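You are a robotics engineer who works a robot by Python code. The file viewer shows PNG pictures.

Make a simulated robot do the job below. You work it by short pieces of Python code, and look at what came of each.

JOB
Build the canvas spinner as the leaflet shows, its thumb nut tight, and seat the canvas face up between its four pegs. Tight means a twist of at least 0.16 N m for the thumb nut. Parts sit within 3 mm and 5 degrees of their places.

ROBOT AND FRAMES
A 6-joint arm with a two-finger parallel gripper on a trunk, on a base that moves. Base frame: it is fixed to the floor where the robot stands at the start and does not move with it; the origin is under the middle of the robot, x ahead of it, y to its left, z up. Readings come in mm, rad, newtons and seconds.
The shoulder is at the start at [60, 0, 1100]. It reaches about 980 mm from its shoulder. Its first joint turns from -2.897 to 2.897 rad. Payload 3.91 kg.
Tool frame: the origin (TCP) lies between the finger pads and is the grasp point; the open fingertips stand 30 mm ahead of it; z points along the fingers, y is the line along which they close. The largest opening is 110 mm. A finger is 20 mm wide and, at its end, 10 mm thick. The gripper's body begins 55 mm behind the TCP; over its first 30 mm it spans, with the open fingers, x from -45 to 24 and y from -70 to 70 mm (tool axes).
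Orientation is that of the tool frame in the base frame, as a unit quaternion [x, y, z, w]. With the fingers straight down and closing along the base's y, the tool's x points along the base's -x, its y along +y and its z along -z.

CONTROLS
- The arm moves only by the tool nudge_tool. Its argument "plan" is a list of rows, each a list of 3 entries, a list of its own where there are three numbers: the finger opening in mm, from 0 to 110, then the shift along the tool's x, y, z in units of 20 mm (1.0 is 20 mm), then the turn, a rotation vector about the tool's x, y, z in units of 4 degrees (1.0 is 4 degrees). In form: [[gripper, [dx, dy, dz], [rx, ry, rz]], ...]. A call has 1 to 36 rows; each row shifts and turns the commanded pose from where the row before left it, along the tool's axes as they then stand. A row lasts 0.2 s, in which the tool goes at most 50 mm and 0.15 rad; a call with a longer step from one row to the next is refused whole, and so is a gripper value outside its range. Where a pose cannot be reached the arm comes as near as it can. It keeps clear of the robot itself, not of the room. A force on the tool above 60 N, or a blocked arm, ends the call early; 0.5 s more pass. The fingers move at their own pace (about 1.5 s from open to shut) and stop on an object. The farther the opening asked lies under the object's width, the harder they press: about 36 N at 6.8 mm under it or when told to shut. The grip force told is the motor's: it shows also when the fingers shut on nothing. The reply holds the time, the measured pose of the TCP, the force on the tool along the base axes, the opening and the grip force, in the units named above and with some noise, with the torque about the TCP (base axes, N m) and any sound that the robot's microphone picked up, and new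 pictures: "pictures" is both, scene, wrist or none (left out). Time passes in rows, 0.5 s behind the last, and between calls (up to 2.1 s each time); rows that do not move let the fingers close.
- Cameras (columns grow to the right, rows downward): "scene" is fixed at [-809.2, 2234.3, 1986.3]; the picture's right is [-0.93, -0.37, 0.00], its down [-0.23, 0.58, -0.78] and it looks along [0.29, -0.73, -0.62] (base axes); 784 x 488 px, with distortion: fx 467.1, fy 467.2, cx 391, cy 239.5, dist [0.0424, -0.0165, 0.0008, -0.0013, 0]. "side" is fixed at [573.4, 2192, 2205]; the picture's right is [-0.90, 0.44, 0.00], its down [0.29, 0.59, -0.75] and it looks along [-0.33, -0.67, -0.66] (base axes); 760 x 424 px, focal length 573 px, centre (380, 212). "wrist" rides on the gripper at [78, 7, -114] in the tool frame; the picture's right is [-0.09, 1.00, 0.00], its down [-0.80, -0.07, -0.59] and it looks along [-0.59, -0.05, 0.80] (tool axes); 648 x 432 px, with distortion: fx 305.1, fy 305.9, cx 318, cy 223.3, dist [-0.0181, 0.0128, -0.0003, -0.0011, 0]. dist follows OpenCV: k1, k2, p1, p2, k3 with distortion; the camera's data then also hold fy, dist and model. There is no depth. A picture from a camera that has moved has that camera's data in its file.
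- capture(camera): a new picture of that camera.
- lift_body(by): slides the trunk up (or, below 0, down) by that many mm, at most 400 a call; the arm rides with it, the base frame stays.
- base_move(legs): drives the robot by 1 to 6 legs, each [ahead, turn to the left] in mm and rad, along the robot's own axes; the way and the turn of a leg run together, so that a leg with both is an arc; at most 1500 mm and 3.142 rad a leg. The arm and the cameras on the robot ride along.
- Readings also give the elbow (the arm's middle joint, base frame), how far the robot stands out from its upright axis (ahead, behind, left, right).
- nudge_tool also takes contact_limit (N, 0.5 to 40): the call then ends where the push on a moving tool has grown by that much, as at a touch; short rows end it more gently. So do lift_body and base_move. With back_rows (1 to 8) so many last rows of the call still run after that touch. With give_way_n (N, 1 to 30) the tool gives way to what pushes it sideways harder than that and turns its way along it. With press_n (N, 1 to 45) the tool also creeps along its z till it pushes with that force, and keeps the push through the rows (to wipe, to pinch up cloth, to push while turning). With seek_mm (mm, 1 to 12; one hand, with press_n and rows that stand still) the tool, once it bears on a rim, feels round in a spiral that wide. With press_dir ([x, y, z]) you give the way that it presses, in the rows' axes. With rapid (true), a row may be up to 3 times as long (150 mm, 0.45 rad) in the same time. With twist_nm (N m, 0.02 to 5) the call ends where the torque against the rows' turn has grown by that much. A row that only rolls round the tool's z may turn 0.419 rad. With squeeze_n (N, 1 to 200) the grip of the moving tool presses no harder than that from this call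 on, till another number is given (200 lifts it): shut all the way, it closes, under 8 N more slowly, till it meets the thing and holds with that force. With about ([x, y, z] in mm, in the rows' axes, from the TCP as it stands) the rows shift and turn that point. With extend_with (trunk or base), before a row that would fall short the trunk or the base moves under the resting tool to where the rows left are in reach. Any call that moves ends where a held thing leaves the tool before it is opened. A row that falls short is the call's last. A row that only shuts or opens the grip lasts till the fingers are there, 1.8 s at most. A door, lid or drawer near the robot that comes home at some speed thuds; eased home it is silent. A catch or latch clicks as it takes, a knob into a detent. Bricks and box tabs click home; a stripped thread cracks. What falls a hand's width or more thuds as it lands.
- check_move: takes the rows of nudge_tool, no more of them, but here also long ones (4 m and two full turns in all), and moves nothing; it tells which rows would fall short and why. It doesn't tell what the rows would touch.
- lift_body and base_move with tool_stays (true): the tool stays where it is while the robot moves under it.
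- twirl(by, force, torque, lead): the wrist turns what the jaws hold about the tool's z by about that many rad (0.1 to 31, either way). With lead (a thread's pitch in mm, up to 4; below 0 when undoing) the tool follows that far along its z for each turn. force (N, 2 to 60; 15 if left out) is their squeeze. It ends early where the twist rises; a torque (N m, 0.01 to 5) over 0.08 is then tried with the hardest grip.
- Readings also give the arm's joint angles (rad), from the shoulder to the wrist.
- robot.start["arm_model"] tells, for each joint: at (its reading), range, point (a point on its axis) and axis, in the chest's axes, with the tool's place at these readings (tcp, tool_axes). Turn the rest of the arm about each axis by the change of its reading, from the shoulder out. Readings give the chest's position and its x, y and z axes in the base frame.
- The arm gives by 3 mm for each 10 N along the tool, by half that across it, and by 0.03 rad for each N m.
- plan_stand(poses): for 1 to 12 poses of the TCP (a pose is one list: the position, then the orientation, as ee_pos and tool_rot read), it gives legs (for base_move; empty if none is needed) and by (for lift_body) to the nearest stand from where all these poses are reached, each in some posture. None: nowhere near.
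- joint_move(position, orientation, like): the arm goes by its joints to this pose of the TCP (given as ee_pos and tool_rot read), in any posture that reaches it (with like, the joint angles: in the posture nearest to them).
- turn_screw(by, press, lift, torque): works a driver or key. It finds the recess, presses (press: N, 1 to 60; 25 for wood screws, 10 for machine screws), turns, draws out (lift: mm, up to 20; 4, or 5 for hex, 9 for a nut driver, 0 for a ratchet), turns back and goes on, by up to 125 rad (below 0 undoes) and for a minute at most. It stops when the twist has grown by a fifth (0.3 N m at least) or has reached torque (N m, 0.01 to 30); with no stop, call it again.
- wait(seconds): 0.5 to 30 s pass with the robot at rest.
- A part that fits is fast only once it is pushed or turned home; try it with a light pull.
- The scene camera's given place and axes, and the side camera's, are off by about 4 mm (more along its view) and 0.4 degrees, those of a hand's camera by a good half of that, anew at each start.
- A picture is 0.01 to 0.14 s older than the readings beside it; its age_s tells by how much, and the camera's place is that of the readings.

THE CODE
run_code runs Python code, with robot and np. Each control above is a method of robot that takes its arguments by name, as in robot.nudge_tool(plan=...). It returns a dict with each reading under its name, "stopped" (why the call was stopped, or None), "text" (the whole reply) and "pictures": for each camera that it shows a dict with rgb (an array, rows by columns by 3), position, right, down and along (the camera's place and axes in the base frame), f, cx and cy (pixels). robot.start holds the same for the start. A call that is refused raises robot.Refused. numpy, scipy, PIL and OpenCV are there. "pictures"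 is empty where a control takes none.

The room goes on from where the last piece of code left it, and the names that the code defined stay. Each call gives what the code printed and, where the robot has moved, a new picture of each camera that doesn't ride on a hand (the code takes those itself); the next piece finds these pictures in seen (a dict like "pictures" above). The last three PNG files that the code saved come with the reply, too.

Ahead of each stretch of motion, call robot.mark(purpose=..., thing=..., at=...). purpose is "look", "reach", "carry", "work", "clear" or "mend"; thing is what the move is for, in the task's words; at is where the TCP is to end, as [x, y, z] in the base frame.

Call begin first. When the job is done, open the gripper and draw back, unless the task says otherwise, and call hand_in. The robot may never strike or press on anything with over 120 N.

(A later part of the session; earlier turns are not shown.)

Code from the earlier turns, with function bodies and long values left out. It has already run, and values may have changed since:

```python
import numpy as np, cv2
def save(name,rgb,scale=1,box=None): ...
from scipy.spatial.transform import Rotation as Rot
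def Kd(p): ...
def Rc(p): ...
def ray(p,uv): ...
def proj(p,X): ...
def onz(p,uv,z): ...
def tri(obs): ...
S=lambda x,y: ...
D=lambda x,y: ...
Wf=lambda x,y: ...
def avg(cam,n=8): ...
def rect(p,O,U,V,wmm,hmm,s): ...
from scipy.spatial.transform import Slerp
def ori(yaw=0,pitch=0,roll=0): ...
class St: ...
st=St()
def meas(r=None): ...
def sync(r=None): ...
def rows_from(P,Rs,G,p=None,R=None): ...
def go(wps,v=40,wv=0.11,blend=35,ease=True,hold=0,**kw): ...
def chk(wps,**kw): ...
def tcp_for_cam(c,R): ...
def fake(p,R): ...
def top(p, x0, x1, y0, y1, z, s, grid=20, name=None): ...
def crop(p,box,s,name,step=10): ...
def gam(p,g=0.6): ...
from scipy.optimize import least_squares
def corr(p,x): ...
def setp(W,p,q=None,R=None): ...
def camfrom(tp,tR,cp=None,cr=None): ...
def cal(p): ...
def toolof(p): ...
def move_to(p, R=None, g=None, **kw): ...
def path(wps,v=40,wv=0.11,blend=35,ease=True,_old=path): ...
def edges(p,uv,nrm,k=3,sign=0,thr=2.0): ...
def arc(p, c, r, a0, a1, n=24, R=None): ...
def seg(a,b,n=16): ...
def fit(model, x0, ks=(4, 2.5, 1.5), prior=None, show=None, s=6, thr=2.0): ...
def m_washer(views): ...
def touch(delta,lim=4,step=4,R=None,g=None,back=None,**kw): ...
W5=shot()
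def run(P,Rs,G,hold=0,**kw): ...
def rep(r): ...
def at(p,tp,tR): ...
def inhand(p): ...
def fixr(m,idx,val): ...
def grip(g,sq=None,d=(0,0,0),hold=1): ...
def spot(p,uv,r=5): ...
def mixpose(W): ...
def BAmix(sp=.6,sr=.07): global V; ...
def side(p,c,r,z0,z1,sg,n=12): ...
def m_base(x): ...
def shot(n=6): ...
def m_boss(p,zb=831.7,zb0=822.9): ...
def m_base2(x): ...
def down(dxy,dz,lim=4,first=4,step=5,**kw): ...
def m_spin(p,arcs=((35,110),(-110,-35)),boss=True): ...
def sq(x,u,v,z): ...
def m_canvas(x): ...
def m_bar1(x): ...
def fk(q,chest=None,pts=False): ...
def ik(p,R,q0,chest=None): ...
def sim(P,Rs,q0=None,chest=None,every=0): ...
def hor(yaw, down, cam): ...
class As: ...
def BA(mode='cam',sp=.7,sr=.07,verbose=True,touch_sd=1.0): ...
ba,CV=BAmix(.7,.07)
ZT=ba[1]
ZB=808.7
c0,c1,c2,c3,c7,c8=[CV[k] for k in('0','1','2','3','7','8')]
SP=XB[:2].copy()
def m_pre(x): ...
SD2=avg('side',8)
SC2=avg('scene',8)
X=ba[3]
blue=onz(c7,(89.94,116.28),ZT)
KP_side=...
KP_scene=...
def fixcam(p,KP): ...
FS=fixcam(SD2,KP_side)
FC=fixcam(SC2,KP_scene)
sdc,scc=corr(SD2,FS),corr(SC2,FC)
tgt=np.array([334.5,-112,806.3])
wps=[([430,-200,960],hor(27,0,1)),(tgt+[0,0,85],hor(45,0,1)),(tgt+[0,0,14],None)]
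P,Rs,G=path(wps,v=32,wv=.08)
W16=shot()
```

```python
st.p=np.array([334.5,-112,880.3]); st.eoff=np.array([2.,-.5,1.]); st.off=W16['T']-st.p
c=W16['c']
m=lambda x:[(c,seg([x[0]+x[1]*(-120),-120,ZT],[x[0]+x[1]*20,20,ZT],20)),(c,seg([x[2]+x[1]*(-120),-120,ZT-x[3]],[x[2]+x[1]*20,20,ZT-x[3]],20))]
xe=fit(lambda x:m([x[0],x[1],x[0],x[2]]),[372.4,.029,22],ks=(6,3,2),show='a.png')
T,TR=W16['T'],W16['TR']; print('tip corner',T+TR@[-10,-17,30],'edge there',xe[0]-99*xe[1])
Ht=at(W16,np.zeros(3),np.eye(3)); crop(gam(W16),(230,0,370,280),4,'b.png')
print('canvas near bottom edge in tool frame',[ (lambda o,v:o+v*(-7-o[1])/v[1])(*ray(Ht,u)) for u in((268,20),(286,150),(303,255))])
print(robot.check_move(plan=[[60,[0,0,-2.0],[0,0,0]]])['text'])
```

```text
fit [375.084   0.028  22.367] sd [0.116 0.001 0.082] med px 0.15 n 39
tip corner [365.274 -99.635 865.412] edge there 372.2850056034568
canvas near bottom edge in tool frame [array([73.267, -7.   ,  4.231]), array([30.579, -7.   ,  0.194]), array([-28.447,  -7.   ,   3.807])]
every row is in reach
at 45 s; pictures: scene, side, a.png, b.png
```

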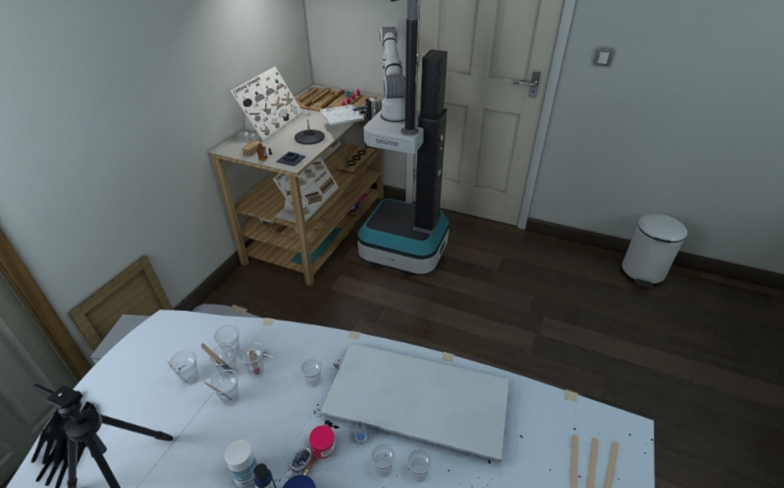

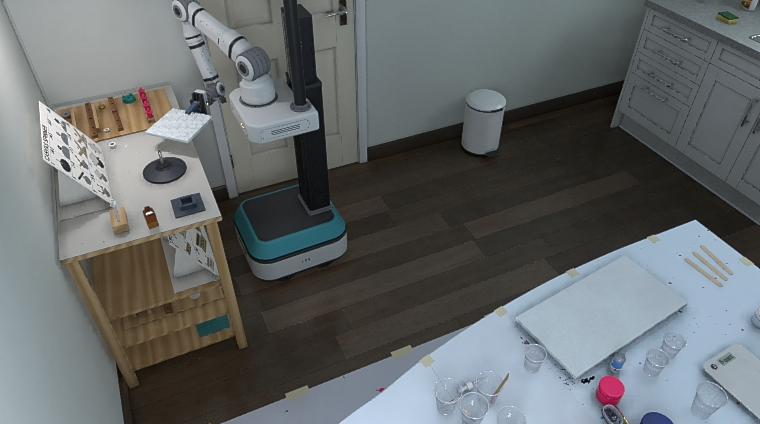

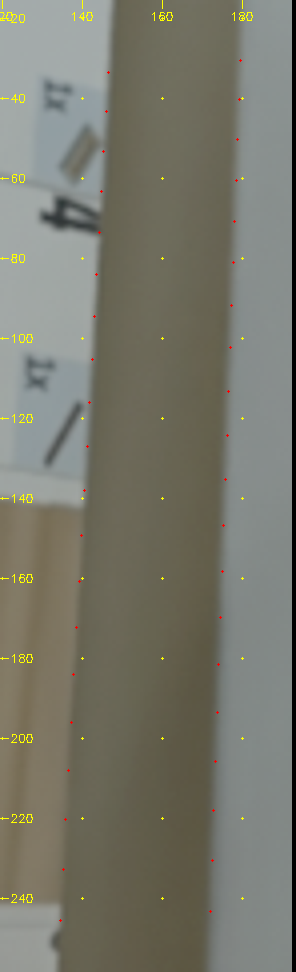

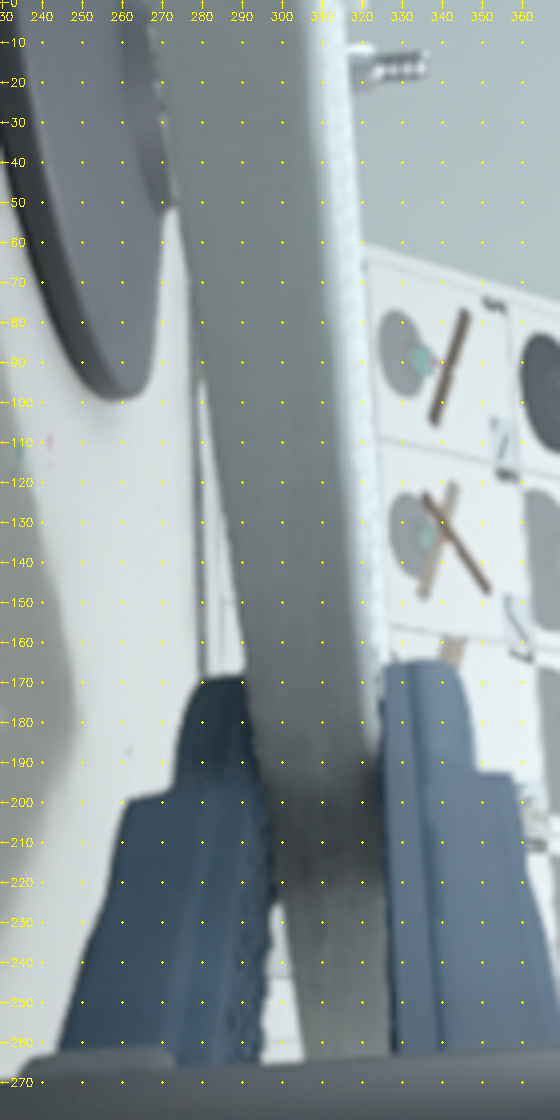

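```python
def lift(by,**kw):
    z0=st.last['chest position'][2]; r=robot.lift_body(by=by,**kw); st.last=r
    if not kw.get('tool_stays'): st.p=st.p+[0,0,r['chest position'][2]-z0]
    rep(r); print('chest',r['chest position']); return r
r=lift(-76,contact_limit=4)
W17=shot(); save('w.png',np.ascontiguousarray(np.rot90(gam(W17)['rgb'][:300,150:450],1)),4)
```

```text
t 50.7 stop the force on the tool changed by as much as was asked; the commanded pose is now the measured one 
 pos [ 336.2 -112.5  806.6] cmd [ 334.5 -112.   804.6] err [ 1.7 -0.5  2. ] rot err [ 0.03 -0.36 -0.08] F [-1.5, -0.5, 2.0] T [-0.19, 0.02, 0.01] w 13.4 gf 28.1 q [1.098, 1.11, 0.0, 2.367, 1.276, 1.473, -1.894]
chest [-0.3, -0.2, 1024.5]
tool [ 336.975 -113.199  807.371] off [ 2.475 -1.199  2.771] rot off [-0.028 -0.28  -0.114]
at 51 s; pictures: scene, side, w.png
```

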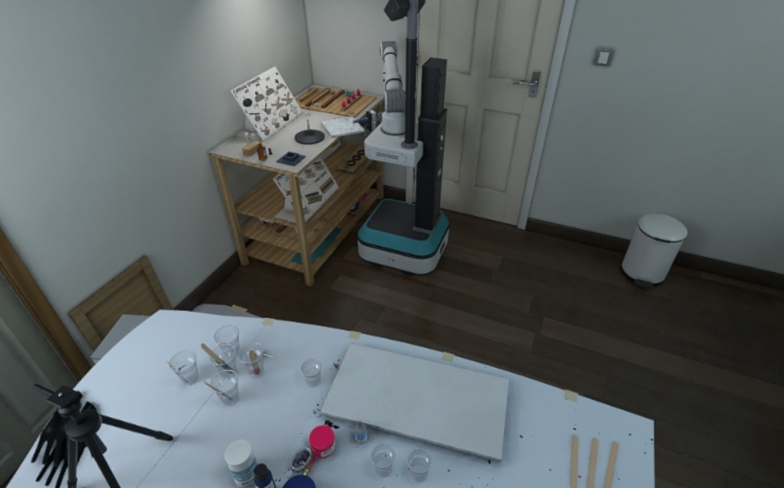

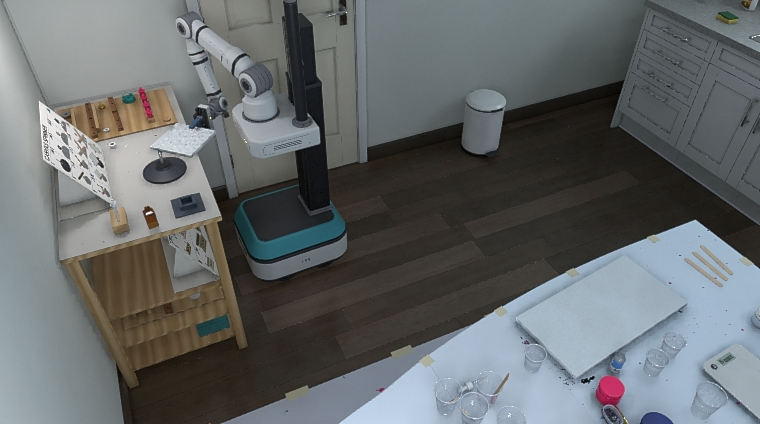

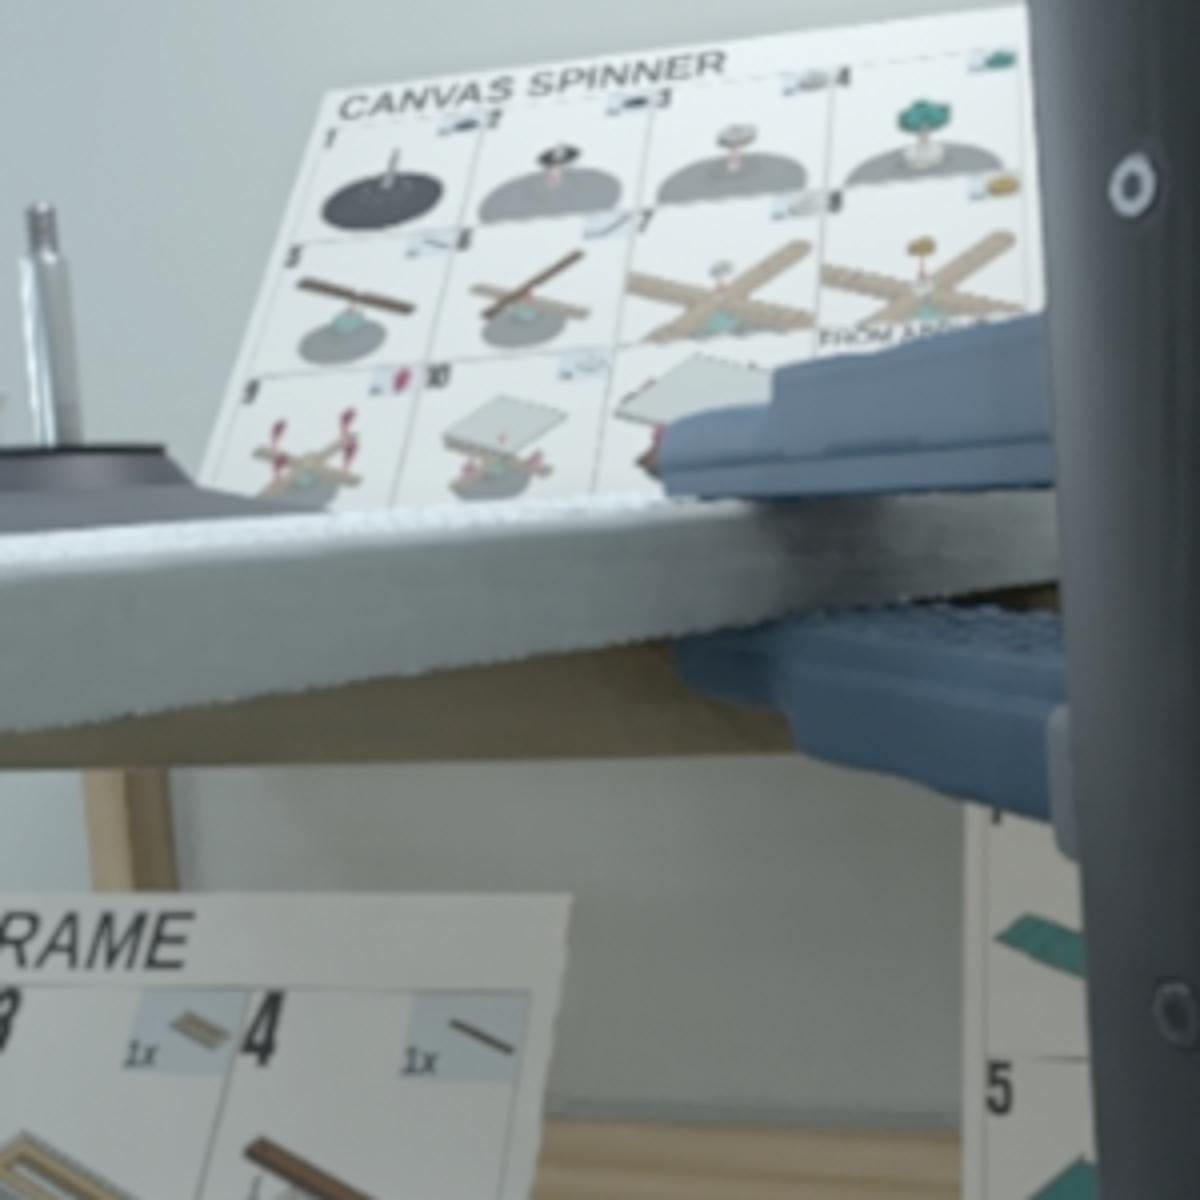

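```python
sync(); st.eoff=np.zeros(3)
s_=corr(avg('side',6),FS)
cc=W17['T']+W17['TR']@[10.5,0,104]; xk=[cc[0],cc[1],44.3]
m=lambda x:[(s_,seg(sq(x,*a,813.3),sq(x,*b,813.3),10)) for a,b in(((-100,20),(-100,95)),((-100,-95),(-100,-45)),((-90,-100),(90,-100)),((-90,100),(-30,100)))]+[(s_,seg(sq(x,100,-90,799.5),sq(x,100,90,799.5),10))]
print(cc,proj(s_,[sq(xk,a,b,813) for a,b in((100,100),(100,-100),(-100,-100),(-100,100))]))
crop(s_,(140,110,230,170),12,'a.png')
def ok(P,Rs,G):
    t=robot.check_move(plan=rows_from(P,Rs,G))['text']
    if 'every row is in reach' not in t: raise RuntimeError(t)
_run=run
def run(P,Rs,G,hold=0,**kw):
    ok(P,Rs,G); return _run(P,Rs,G,hold=hold,**kw)
```

```text
[403.25  -32.366 807.654] [[190.268 155.176]
 [149.392 145.927]
 [176.874 121.8  ]
 [215.972 130.057]]
at 51 s; pictures: a.png
```

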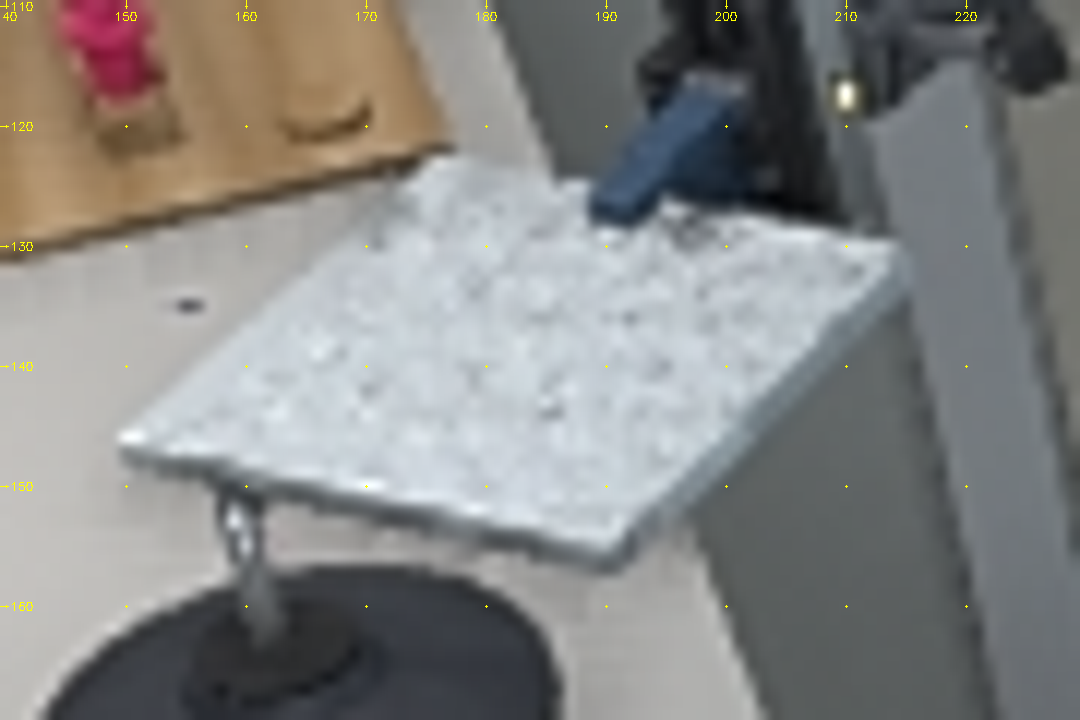

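```python
Rh=hor(45,0,1); b=st.p-38*Rh[:,2]
robot.mark(purpose='clear',thing='canvas',at=(b+[0,0,80]).tolist())
P,Rs,G=path([(b,Rh,56)],v=18)
r=run([st.p.copy()]*2+P,[st.R]*2+Rs,[56]*(len(P)+2))
W18=shot(); 
r=lift(82)
W19=shot(); save('w.png',np.ascontiguousarray(np.rot90(gam(W19)['rgb'][:300,0:480],1)),3)
```

```text
t 52.1 stop None 
 pos [ 336.3 -112.6  806.4] cmd [ 309.33 -139.37  806.6 ] err [27.  26.8 -0.2] rot err [-0.12 -0.3  -0.08] F [0.6, -0.3, 0.3] T [0.01, -0.02, 0.03] w 56.3 gf 0.1 q [1.098, 1.11, 0.0, 2.367, 1.276, 1.473, -1.895]
   {'out of reach, approached as far as the arm can': "row 3 (row 3: the arm would meet the robot's body; short by 3.0 mm and 0.0 rad)"}
tool [ 337.073 -113.305  807.098] off [27.743 26.065  0.498] rot off [-0.114 -0.225 -0.116]
t 53.7 stop None 
 pos [ 336.6 -113.5  888.6] cmd [ 309.33 -139.37  885.8 ] err [27.3 25.9  2.8] rot err [-0.27 -0.24 -0.08] F [1.1, 0.1, -1.5] T [-0.01, 0.05, -0.01] w 56.8 gf 0.3 q [1.1, 1.105, 0.0, 2.368, 1.274, 1.471, -1.892]
chest [0.1, -0.8, 1103.7]
tool [ 336.611 -113.505  889.481] off [27.281 25.865  3.681] rot off [-0.184 -0.17  -0.087]
at 54 s; pictures: scene, side, w.png
```

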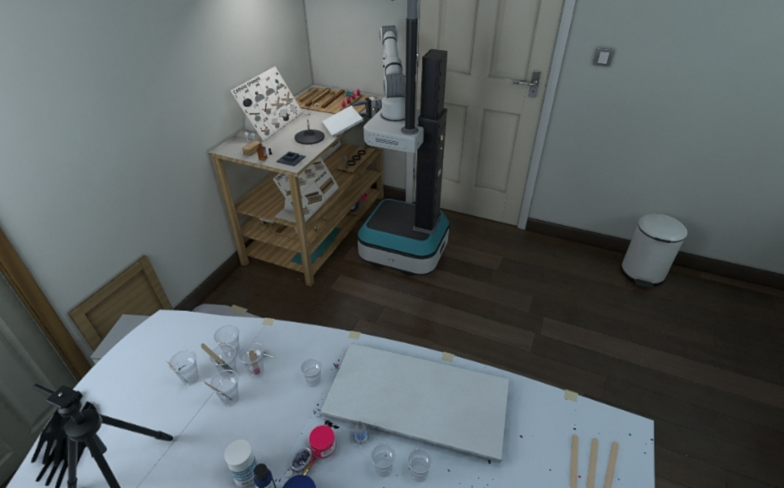

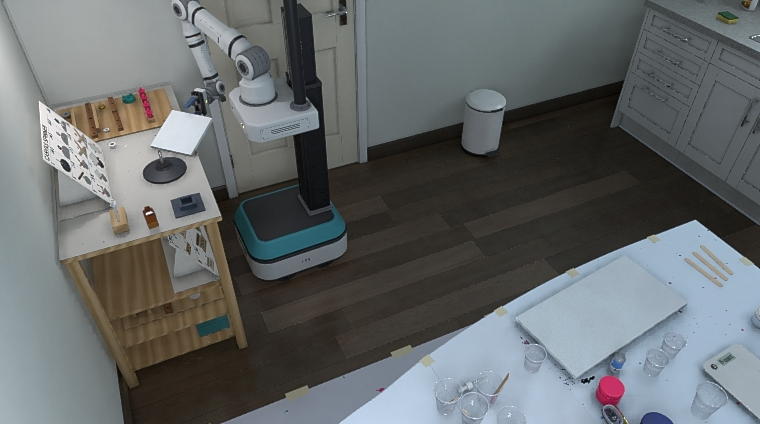

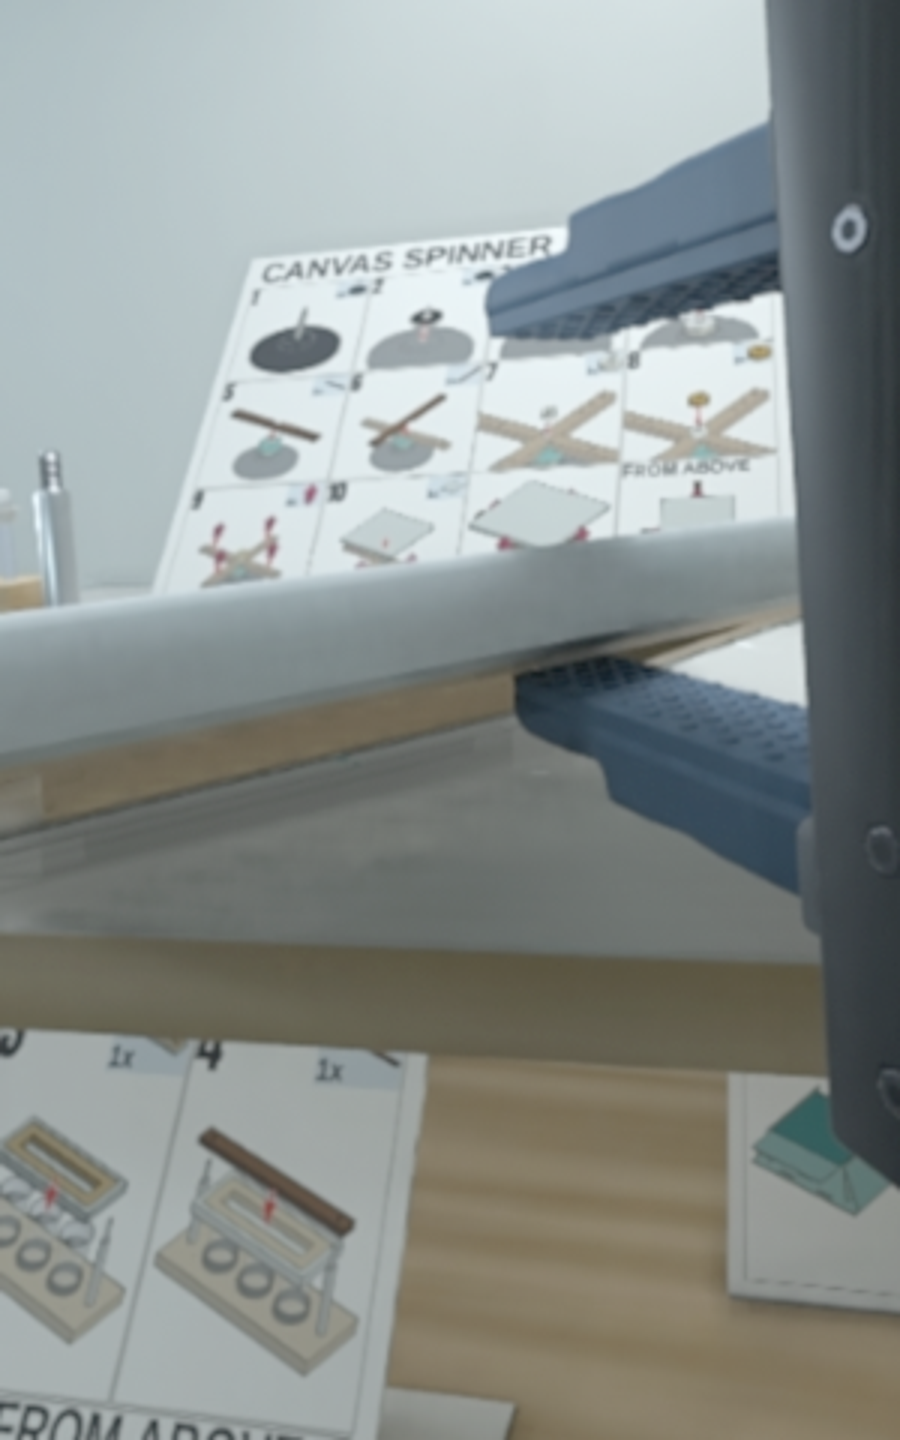

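```python
def run(P,Rs,G,hold=0,**kw):
    ok(P,Rs,G); r=_run(P,Rs,G,hold=hold,**kw)
    if any(k.startswith('out of reach') for k in r): sync(r); raise RuntimeError('fell short')
    return r
sync()
robot.mark(purpose='mend',thing='canvas, lay its edge down again',at=[336.5,-113,806.5])
r=lift(-82,contact_limit=6); sync()
W20=shot(); save('w.png',np.ascontiguousarray(np.rot90(gam(W20)['rgb'][:300,0:480],1)),3)
s_=corr(avg('side',6),FS); crop(s_,(140,110,230,170),12,'a.png')
for d in([-4,-50,0],[0,-50,0],[-10,-45,0]):
    P,Rs,G=path([(st.p+d,None,56)],v=18); print(d,robot.check_move(plan=rows_from(P,Rs,G))['text'])
```

```text
t 59.3 stop None 
 pos [ 336.9 -113.   805.6] cmd [ 336.6 -113.5  811.5] err [ 0.3  0.5 -5.9] rot err [ 0.15 -0.06  0.  ] F [-0.7, 0.4, 0.2] T [-0.02, -0.02, 0.01] w 56.5 gf 0.1 q [1.1, 1.114, 0.0, 2.363, 1.276, 1.471, -1.895]
chest [-0.1, 0.9, 1026.6]
tool [ 337.458 -113.349  807.351] off [ 0.558 -0.349  1.751] rot off [-0.006  0.013  0.022]
[-4, -50, 0] every row is in reach
[0, -50, 0] every row is in reach
[-10, -45, 0] every row is in reach
at 59 s; pictures: scene, side, w.png, a.png
```

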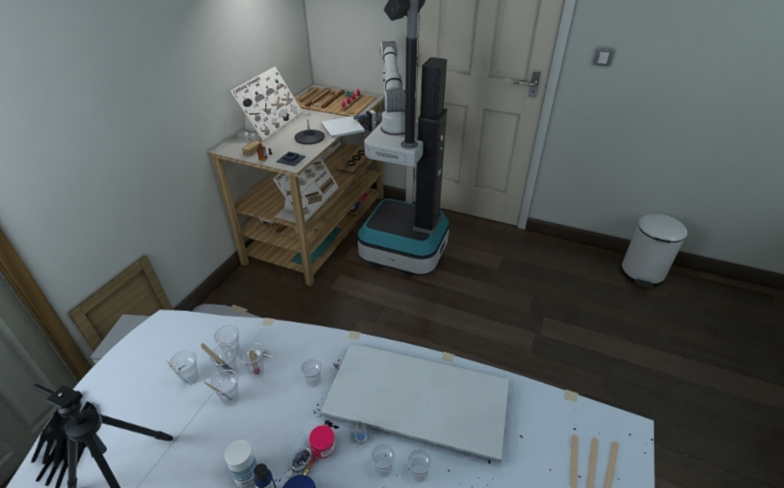

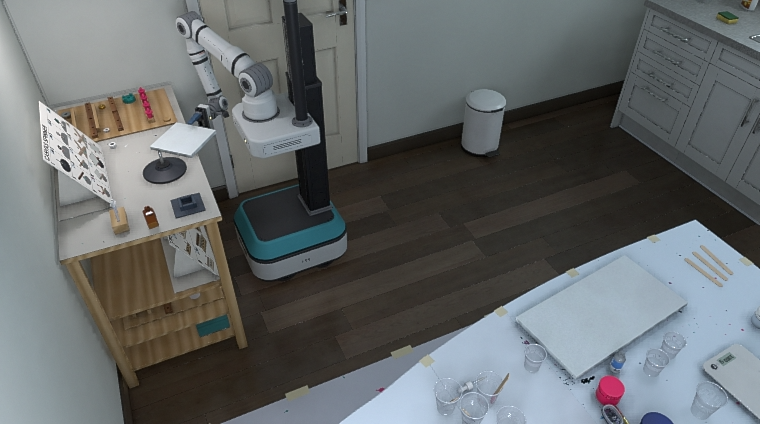

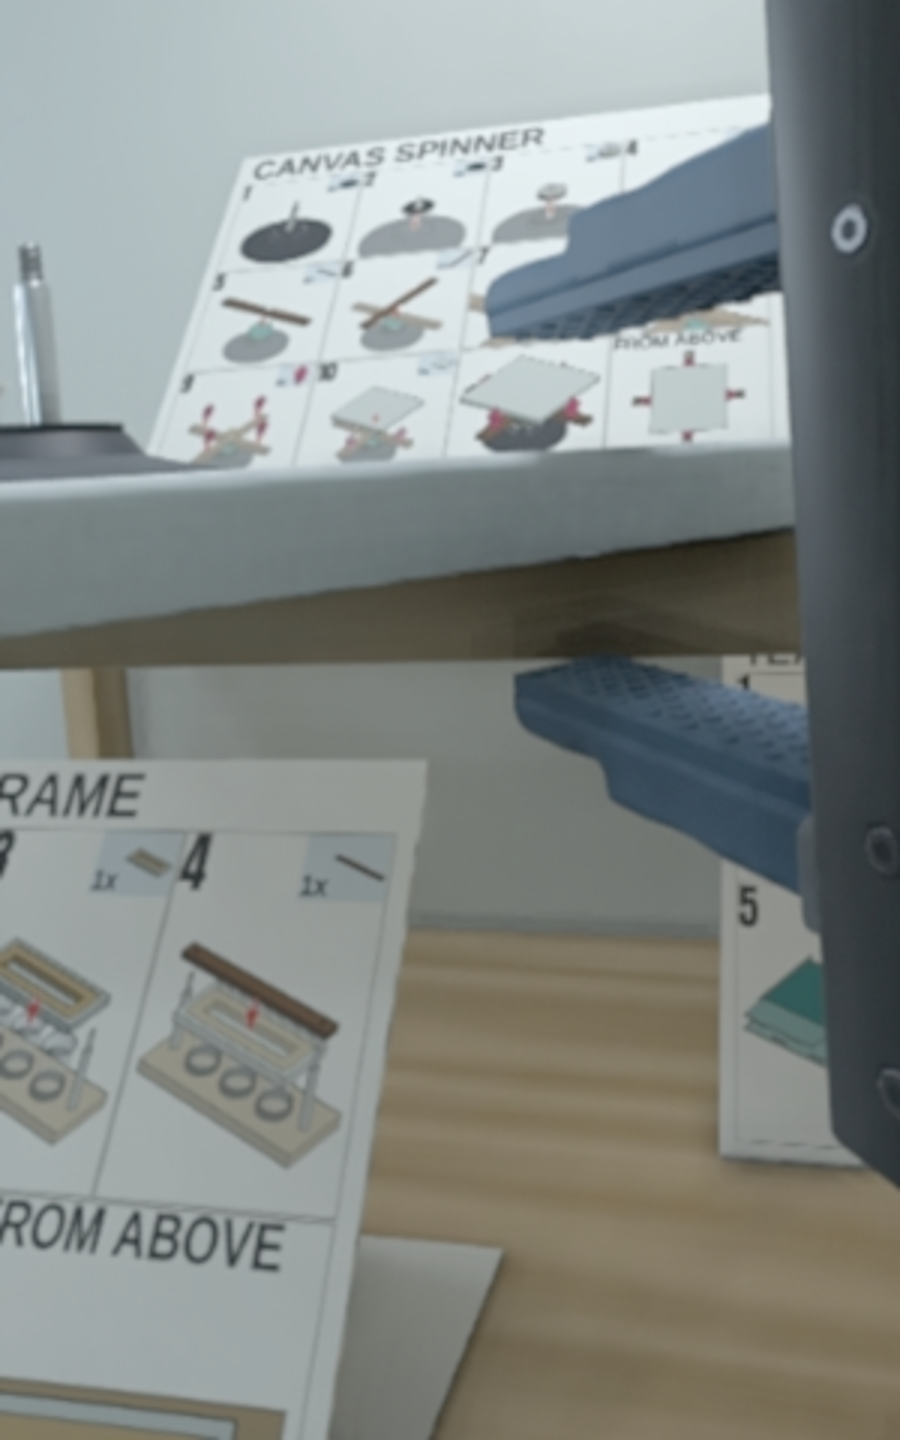

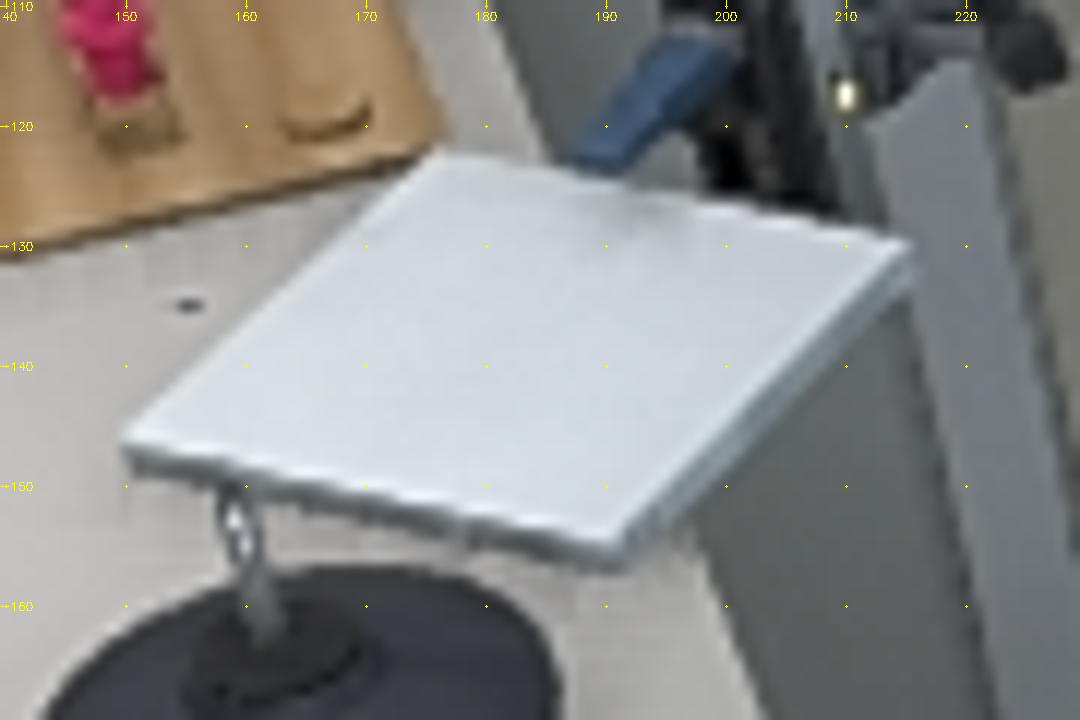

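```python
robot.mark(purpose='clear',thing='canvas',at=(st.p+[-14,-62,0]).tolist())
r=go([(st.p+[0,-20,0],None,56),(st.p+[-14,-62,0],Rh,56)],v=22)
W21=shot(); save('w.png',np.ascontiguousarray(np.rot90(gam(W21)['rgb'][:300,0:480],1)),3)
tip=W21['T']+W21['TR']@[0,0,30]; print('fingertip outside the canvas edge by',-(tip[:2]-cc[:2])@Rh[:2,2]-100)
```

```text
t 60.7 stop None 
 pos [ 324.  -176.   807.5] cmd [ 322.9 -175.   805.6] err [ 1.1 -1.   1.9] rot err [-0.12 -0.3  -0.08] F [0.4, 0.1, 0.1] T [0.03, -0.03, -0.04] w 56.5 gf 0.0 q [1.216, 1.093, 0.0, 2.236, 1.148, 1.496, -1.745]
tool [ 323.767 -175.787  807.892] off [ 0.867 -0.787  2.292] rot off [-0.123 -0.308 -0.077]
fingertip outside the canvas edge by 27.61691639531469
at 61 s; pictures: scene, side, w.png
```

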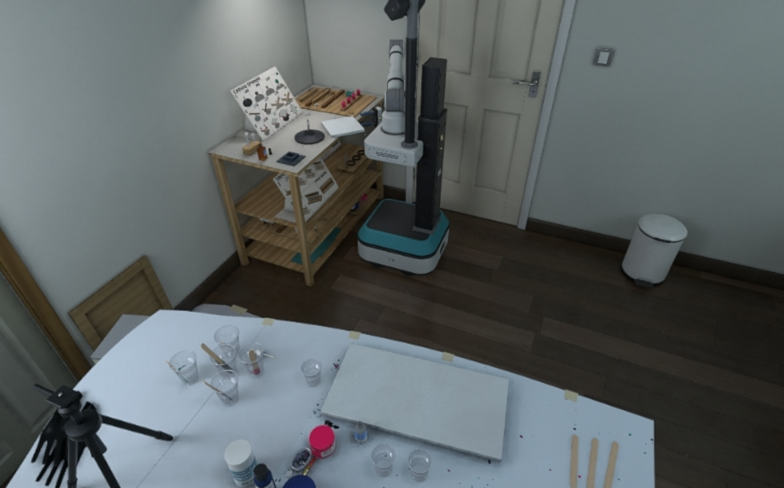

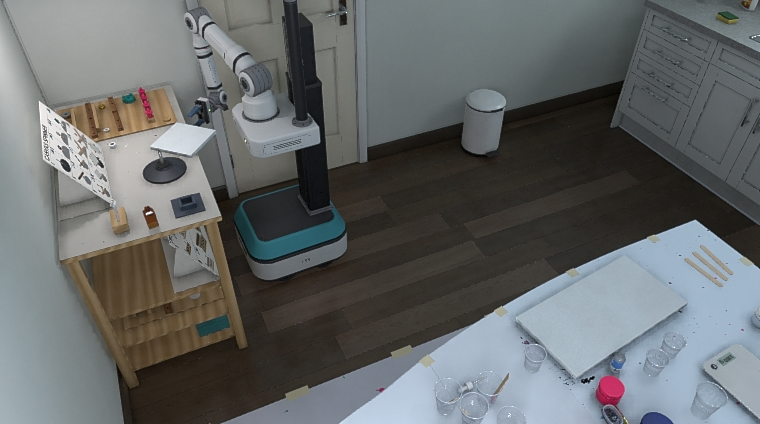

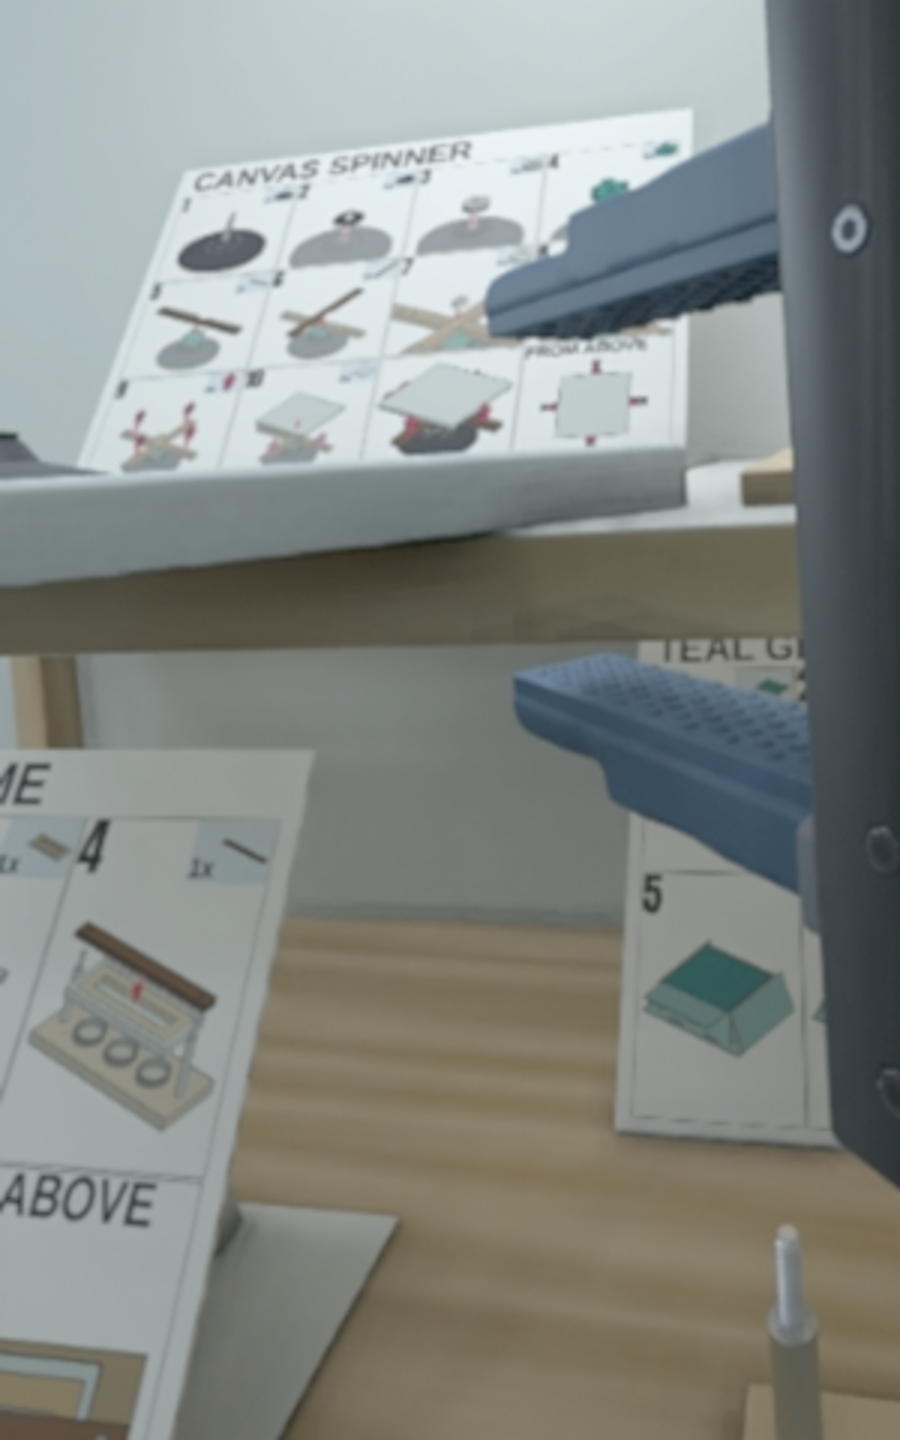

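```python
def lift(by,**kw):
    r=robot.lift_body(by=by,**kw); st.last=r
    if r['stopped']: sync(r)
    elif not kw.get('tool_stays'): st.p=st.p+[0,0,by]
    rep(r); print('chest',r['chest position'],r['trunk travel left (down, up)']); return r
robot.mark(purpose='reach',thing='bearing',at=[829,-445,838])
r=lift(85)
assert not r['stopped']
r=robot.base_move(legs=[[75,0]]); st.last=r; print(r['text']); sync(); st.eoff=np.zeros(3)
Rt=ori(0,24)
wps=[([520,-270,985],Slerp([0,1],Rot.from_matrix([st.R,Rt]))(0.3).as_matrix(),70),([700,-400,975],Slerp([0,1],Rot.from_matrix([st.R,Rt]))(0.9).as_matrix()),([790,-445,915],Rt)]
P,Rs,G=path(wps,wv=.125); q=sim(P,Rs); chk(wps,wv=.125); chk(wps+[([830,-445,838],Rt)],wv=.125)
```

```text
t 62.4 stop None 
 pos [ 324.  -175.   891.8] cmd [ 322.9 -175.   890.6] err [1.1 0.  1.2] rot err [-0.12 -0.3  -0.08] F [0.0, -0.2, 0.5] T [-0.01, -0.02, -0.01] w 56.5 gf 0.0 q [1.215, 1.084, 0.0, 2.241, 1.148, 1.496, -1.744]
chest [0.7, -0.3, 1108.2] [-535.0, 75.0]
t: 63.7
ee_pos: [398.9, -173.6, 891.5]
tool_rot: [0.269, 0.653, 0.653, 0.273]
contact_force: [0.2, 0.4, 0.0]
wrist_torque: [0.03, -0.01, 0.0]
width: 56.5
grasp_force: 0.1
joint angles: [1.215, 1.084, 0.0, 2.241, 1.148, 1.496, -1.744]
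elbow: [265.8, -346.5, 1263.3]
trunk travel left (down, up): [-533.0, 77.0]
robot x, y, heading: [76.2, 1.5, 0.001]
stands out: [353.0, 260.0, 263.0, 422.0]
chest position: [75.8, -0.4, 1108.9]
chest axes: [[1.0, 0.0001, -0.0006], [-0.0001, 1.0, 0.0001], [0.0006, -0.0001, 1.0]]
rows 18 end q [ 0.662  1.138  0.92   0.364  0.779 -0.883] margin [1.647 0.921 0.325 1.659 0.511 1.258] max step [0.044 0.096 0.145 0.112 0.075 0.073] min|q6| 0.74 err 0.0001
18 every row is in reach
20 every row is in reach
at 64 s; pictures: scene, side
```

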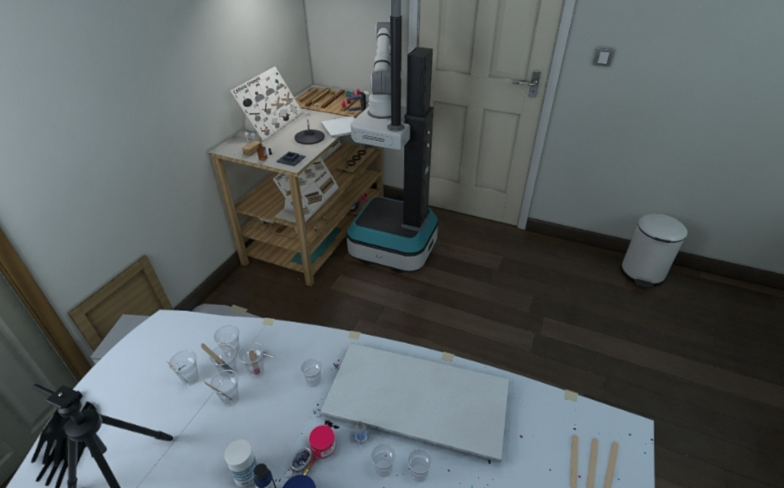

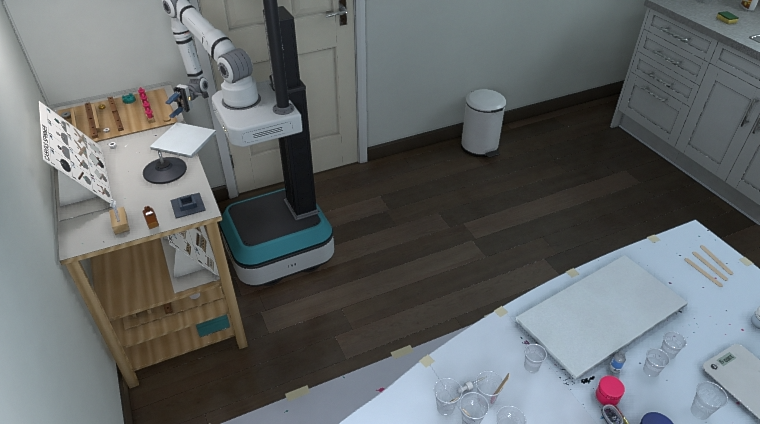

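```python
r=go(wps,wv=.125)
W22=shot(); save('w.png',gam(W22)['rgb'],2)
```

```text
t 67.8 stop None 
 pos [ 789.5 -446.5  913.7] cmd [ 790. -445.  915.] err [-0.5 -1.5 -1.3] rot err [-0.09  0.1  -0.14] F [-0.8, 0.2, 0.2] T [-0.01, -0.02, 0.03] w 70.6 gf 0.0 q [0.663, 1.147, 0.0, 0.906, 0.358, 0.784, -0.878]
tool [ 790.018 -446.824  913.944] off [ 0.018 -1.824 -1.056] rot off [-0.098  0.123 -0.116]
at 68 s; pictures: scene, side, w.png
```

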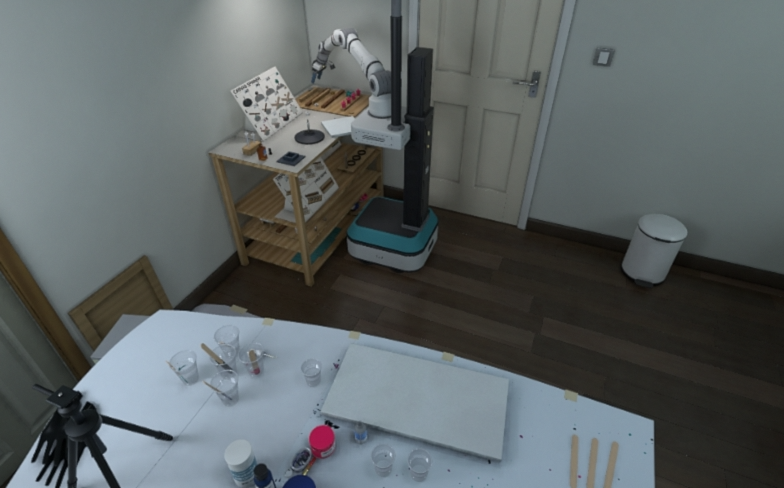

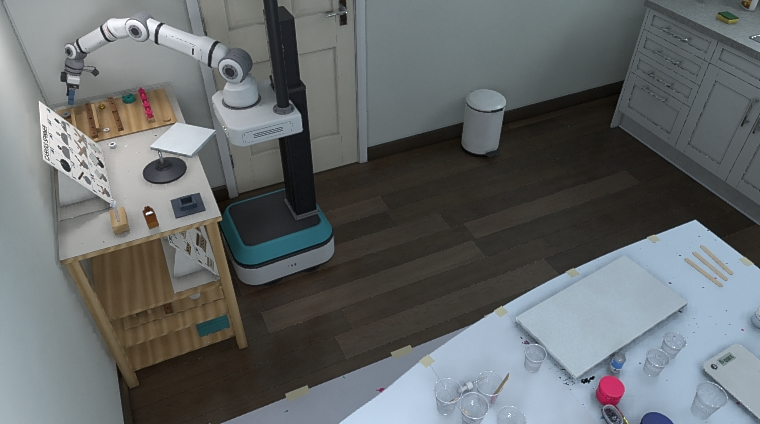

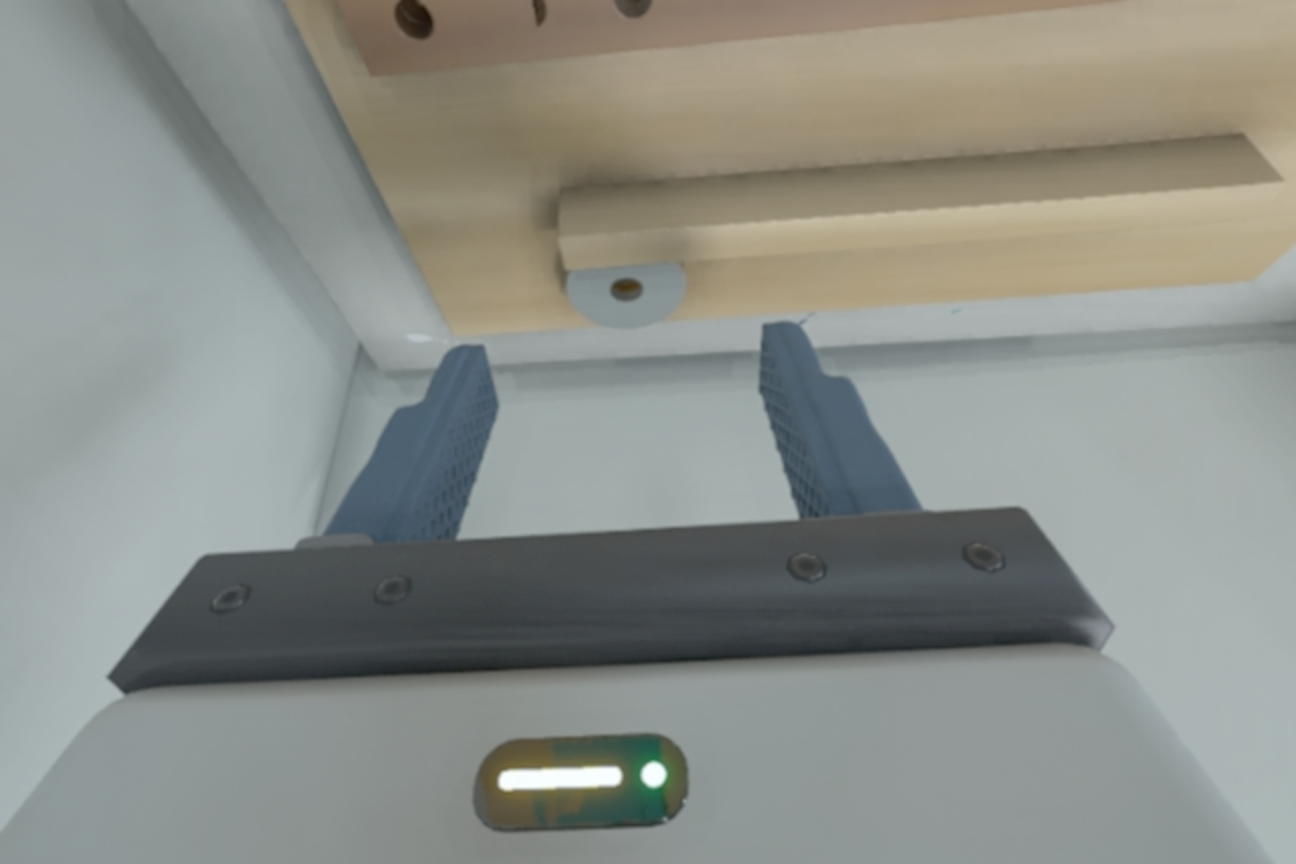

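```python
c=W22['c']
crop(gam(W22),(260,80,370,180),10,'a.png')
print(tri([(c,(313,144.3)),(sdc,(65.6,113.6))]))
for z in(821,824,827,830):
    x=fit(lambda x:[(c,arc(c,[x[0],x[1],z],x[2],-100,100)),(c,arc(c,[x[0],x[1],z],x[3],110,250,10))],[*onz(c,(313,144.3),z)[:2],21,6.3],ks=(3,2,1.5))
print('rail top back edge',onz(c,(283,134),834),onz(c,(450,115),834),'front top',onz(c,(280,118),834),onz(c,(640,90),834),'front foot',onz(c,(280,94),ZB),onz(c,(621,67),ZB))
print('bar2 hole',onz(c,(207,9),824.5),'corner',onz(c,(185,37),824.5))
crop(gam(W22),(180,0,340,45),9,'b.png')
crop(sdc if False else gam(avg('side',8),.7),(55,100,85,125),30,'c.png',step=5)
```

```text
(array([ 839.727, -448.234,  823.073]), [array([ 0.2, -0.9]), array([-0.1, -0.1])])
fit [ 842.884 -448.78    22.314    5.994] sd [0.164 0.069 0.092 0.15 ] med px 0.08 n 34
fit [ 839.799 -448.566   21.91     5.884] sd [0.161 0.067 0.09  0.148] med px 0.08 n 34
fit [ 836.721 -448.347   21.504    5.78 ] sd [0.158 0.067 0.089 0.145] med px 0.1 n 34
fit [ 833.639 -448.135   21.099    5.673] sd [0.155 0.065 0.088 0.142] med px 0.1 n 34
rail top back edge [ 817.794 -466.624  834.   ] [ 812.957 -358.874  834.   ] front top [ 804.405 -466.139  834.   ] [ 805.95  -249.903  834.   ] front foot [ 806.189 -467.255  808.7  ] [ 808.285 -246.145  808.7  ]
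bar2 hole [ 744.546 -490.364  824.5  ] corner [ 756.062 -506.509  824.5  ]
at 68 s; pictures: a.png, b.png, c.png
```

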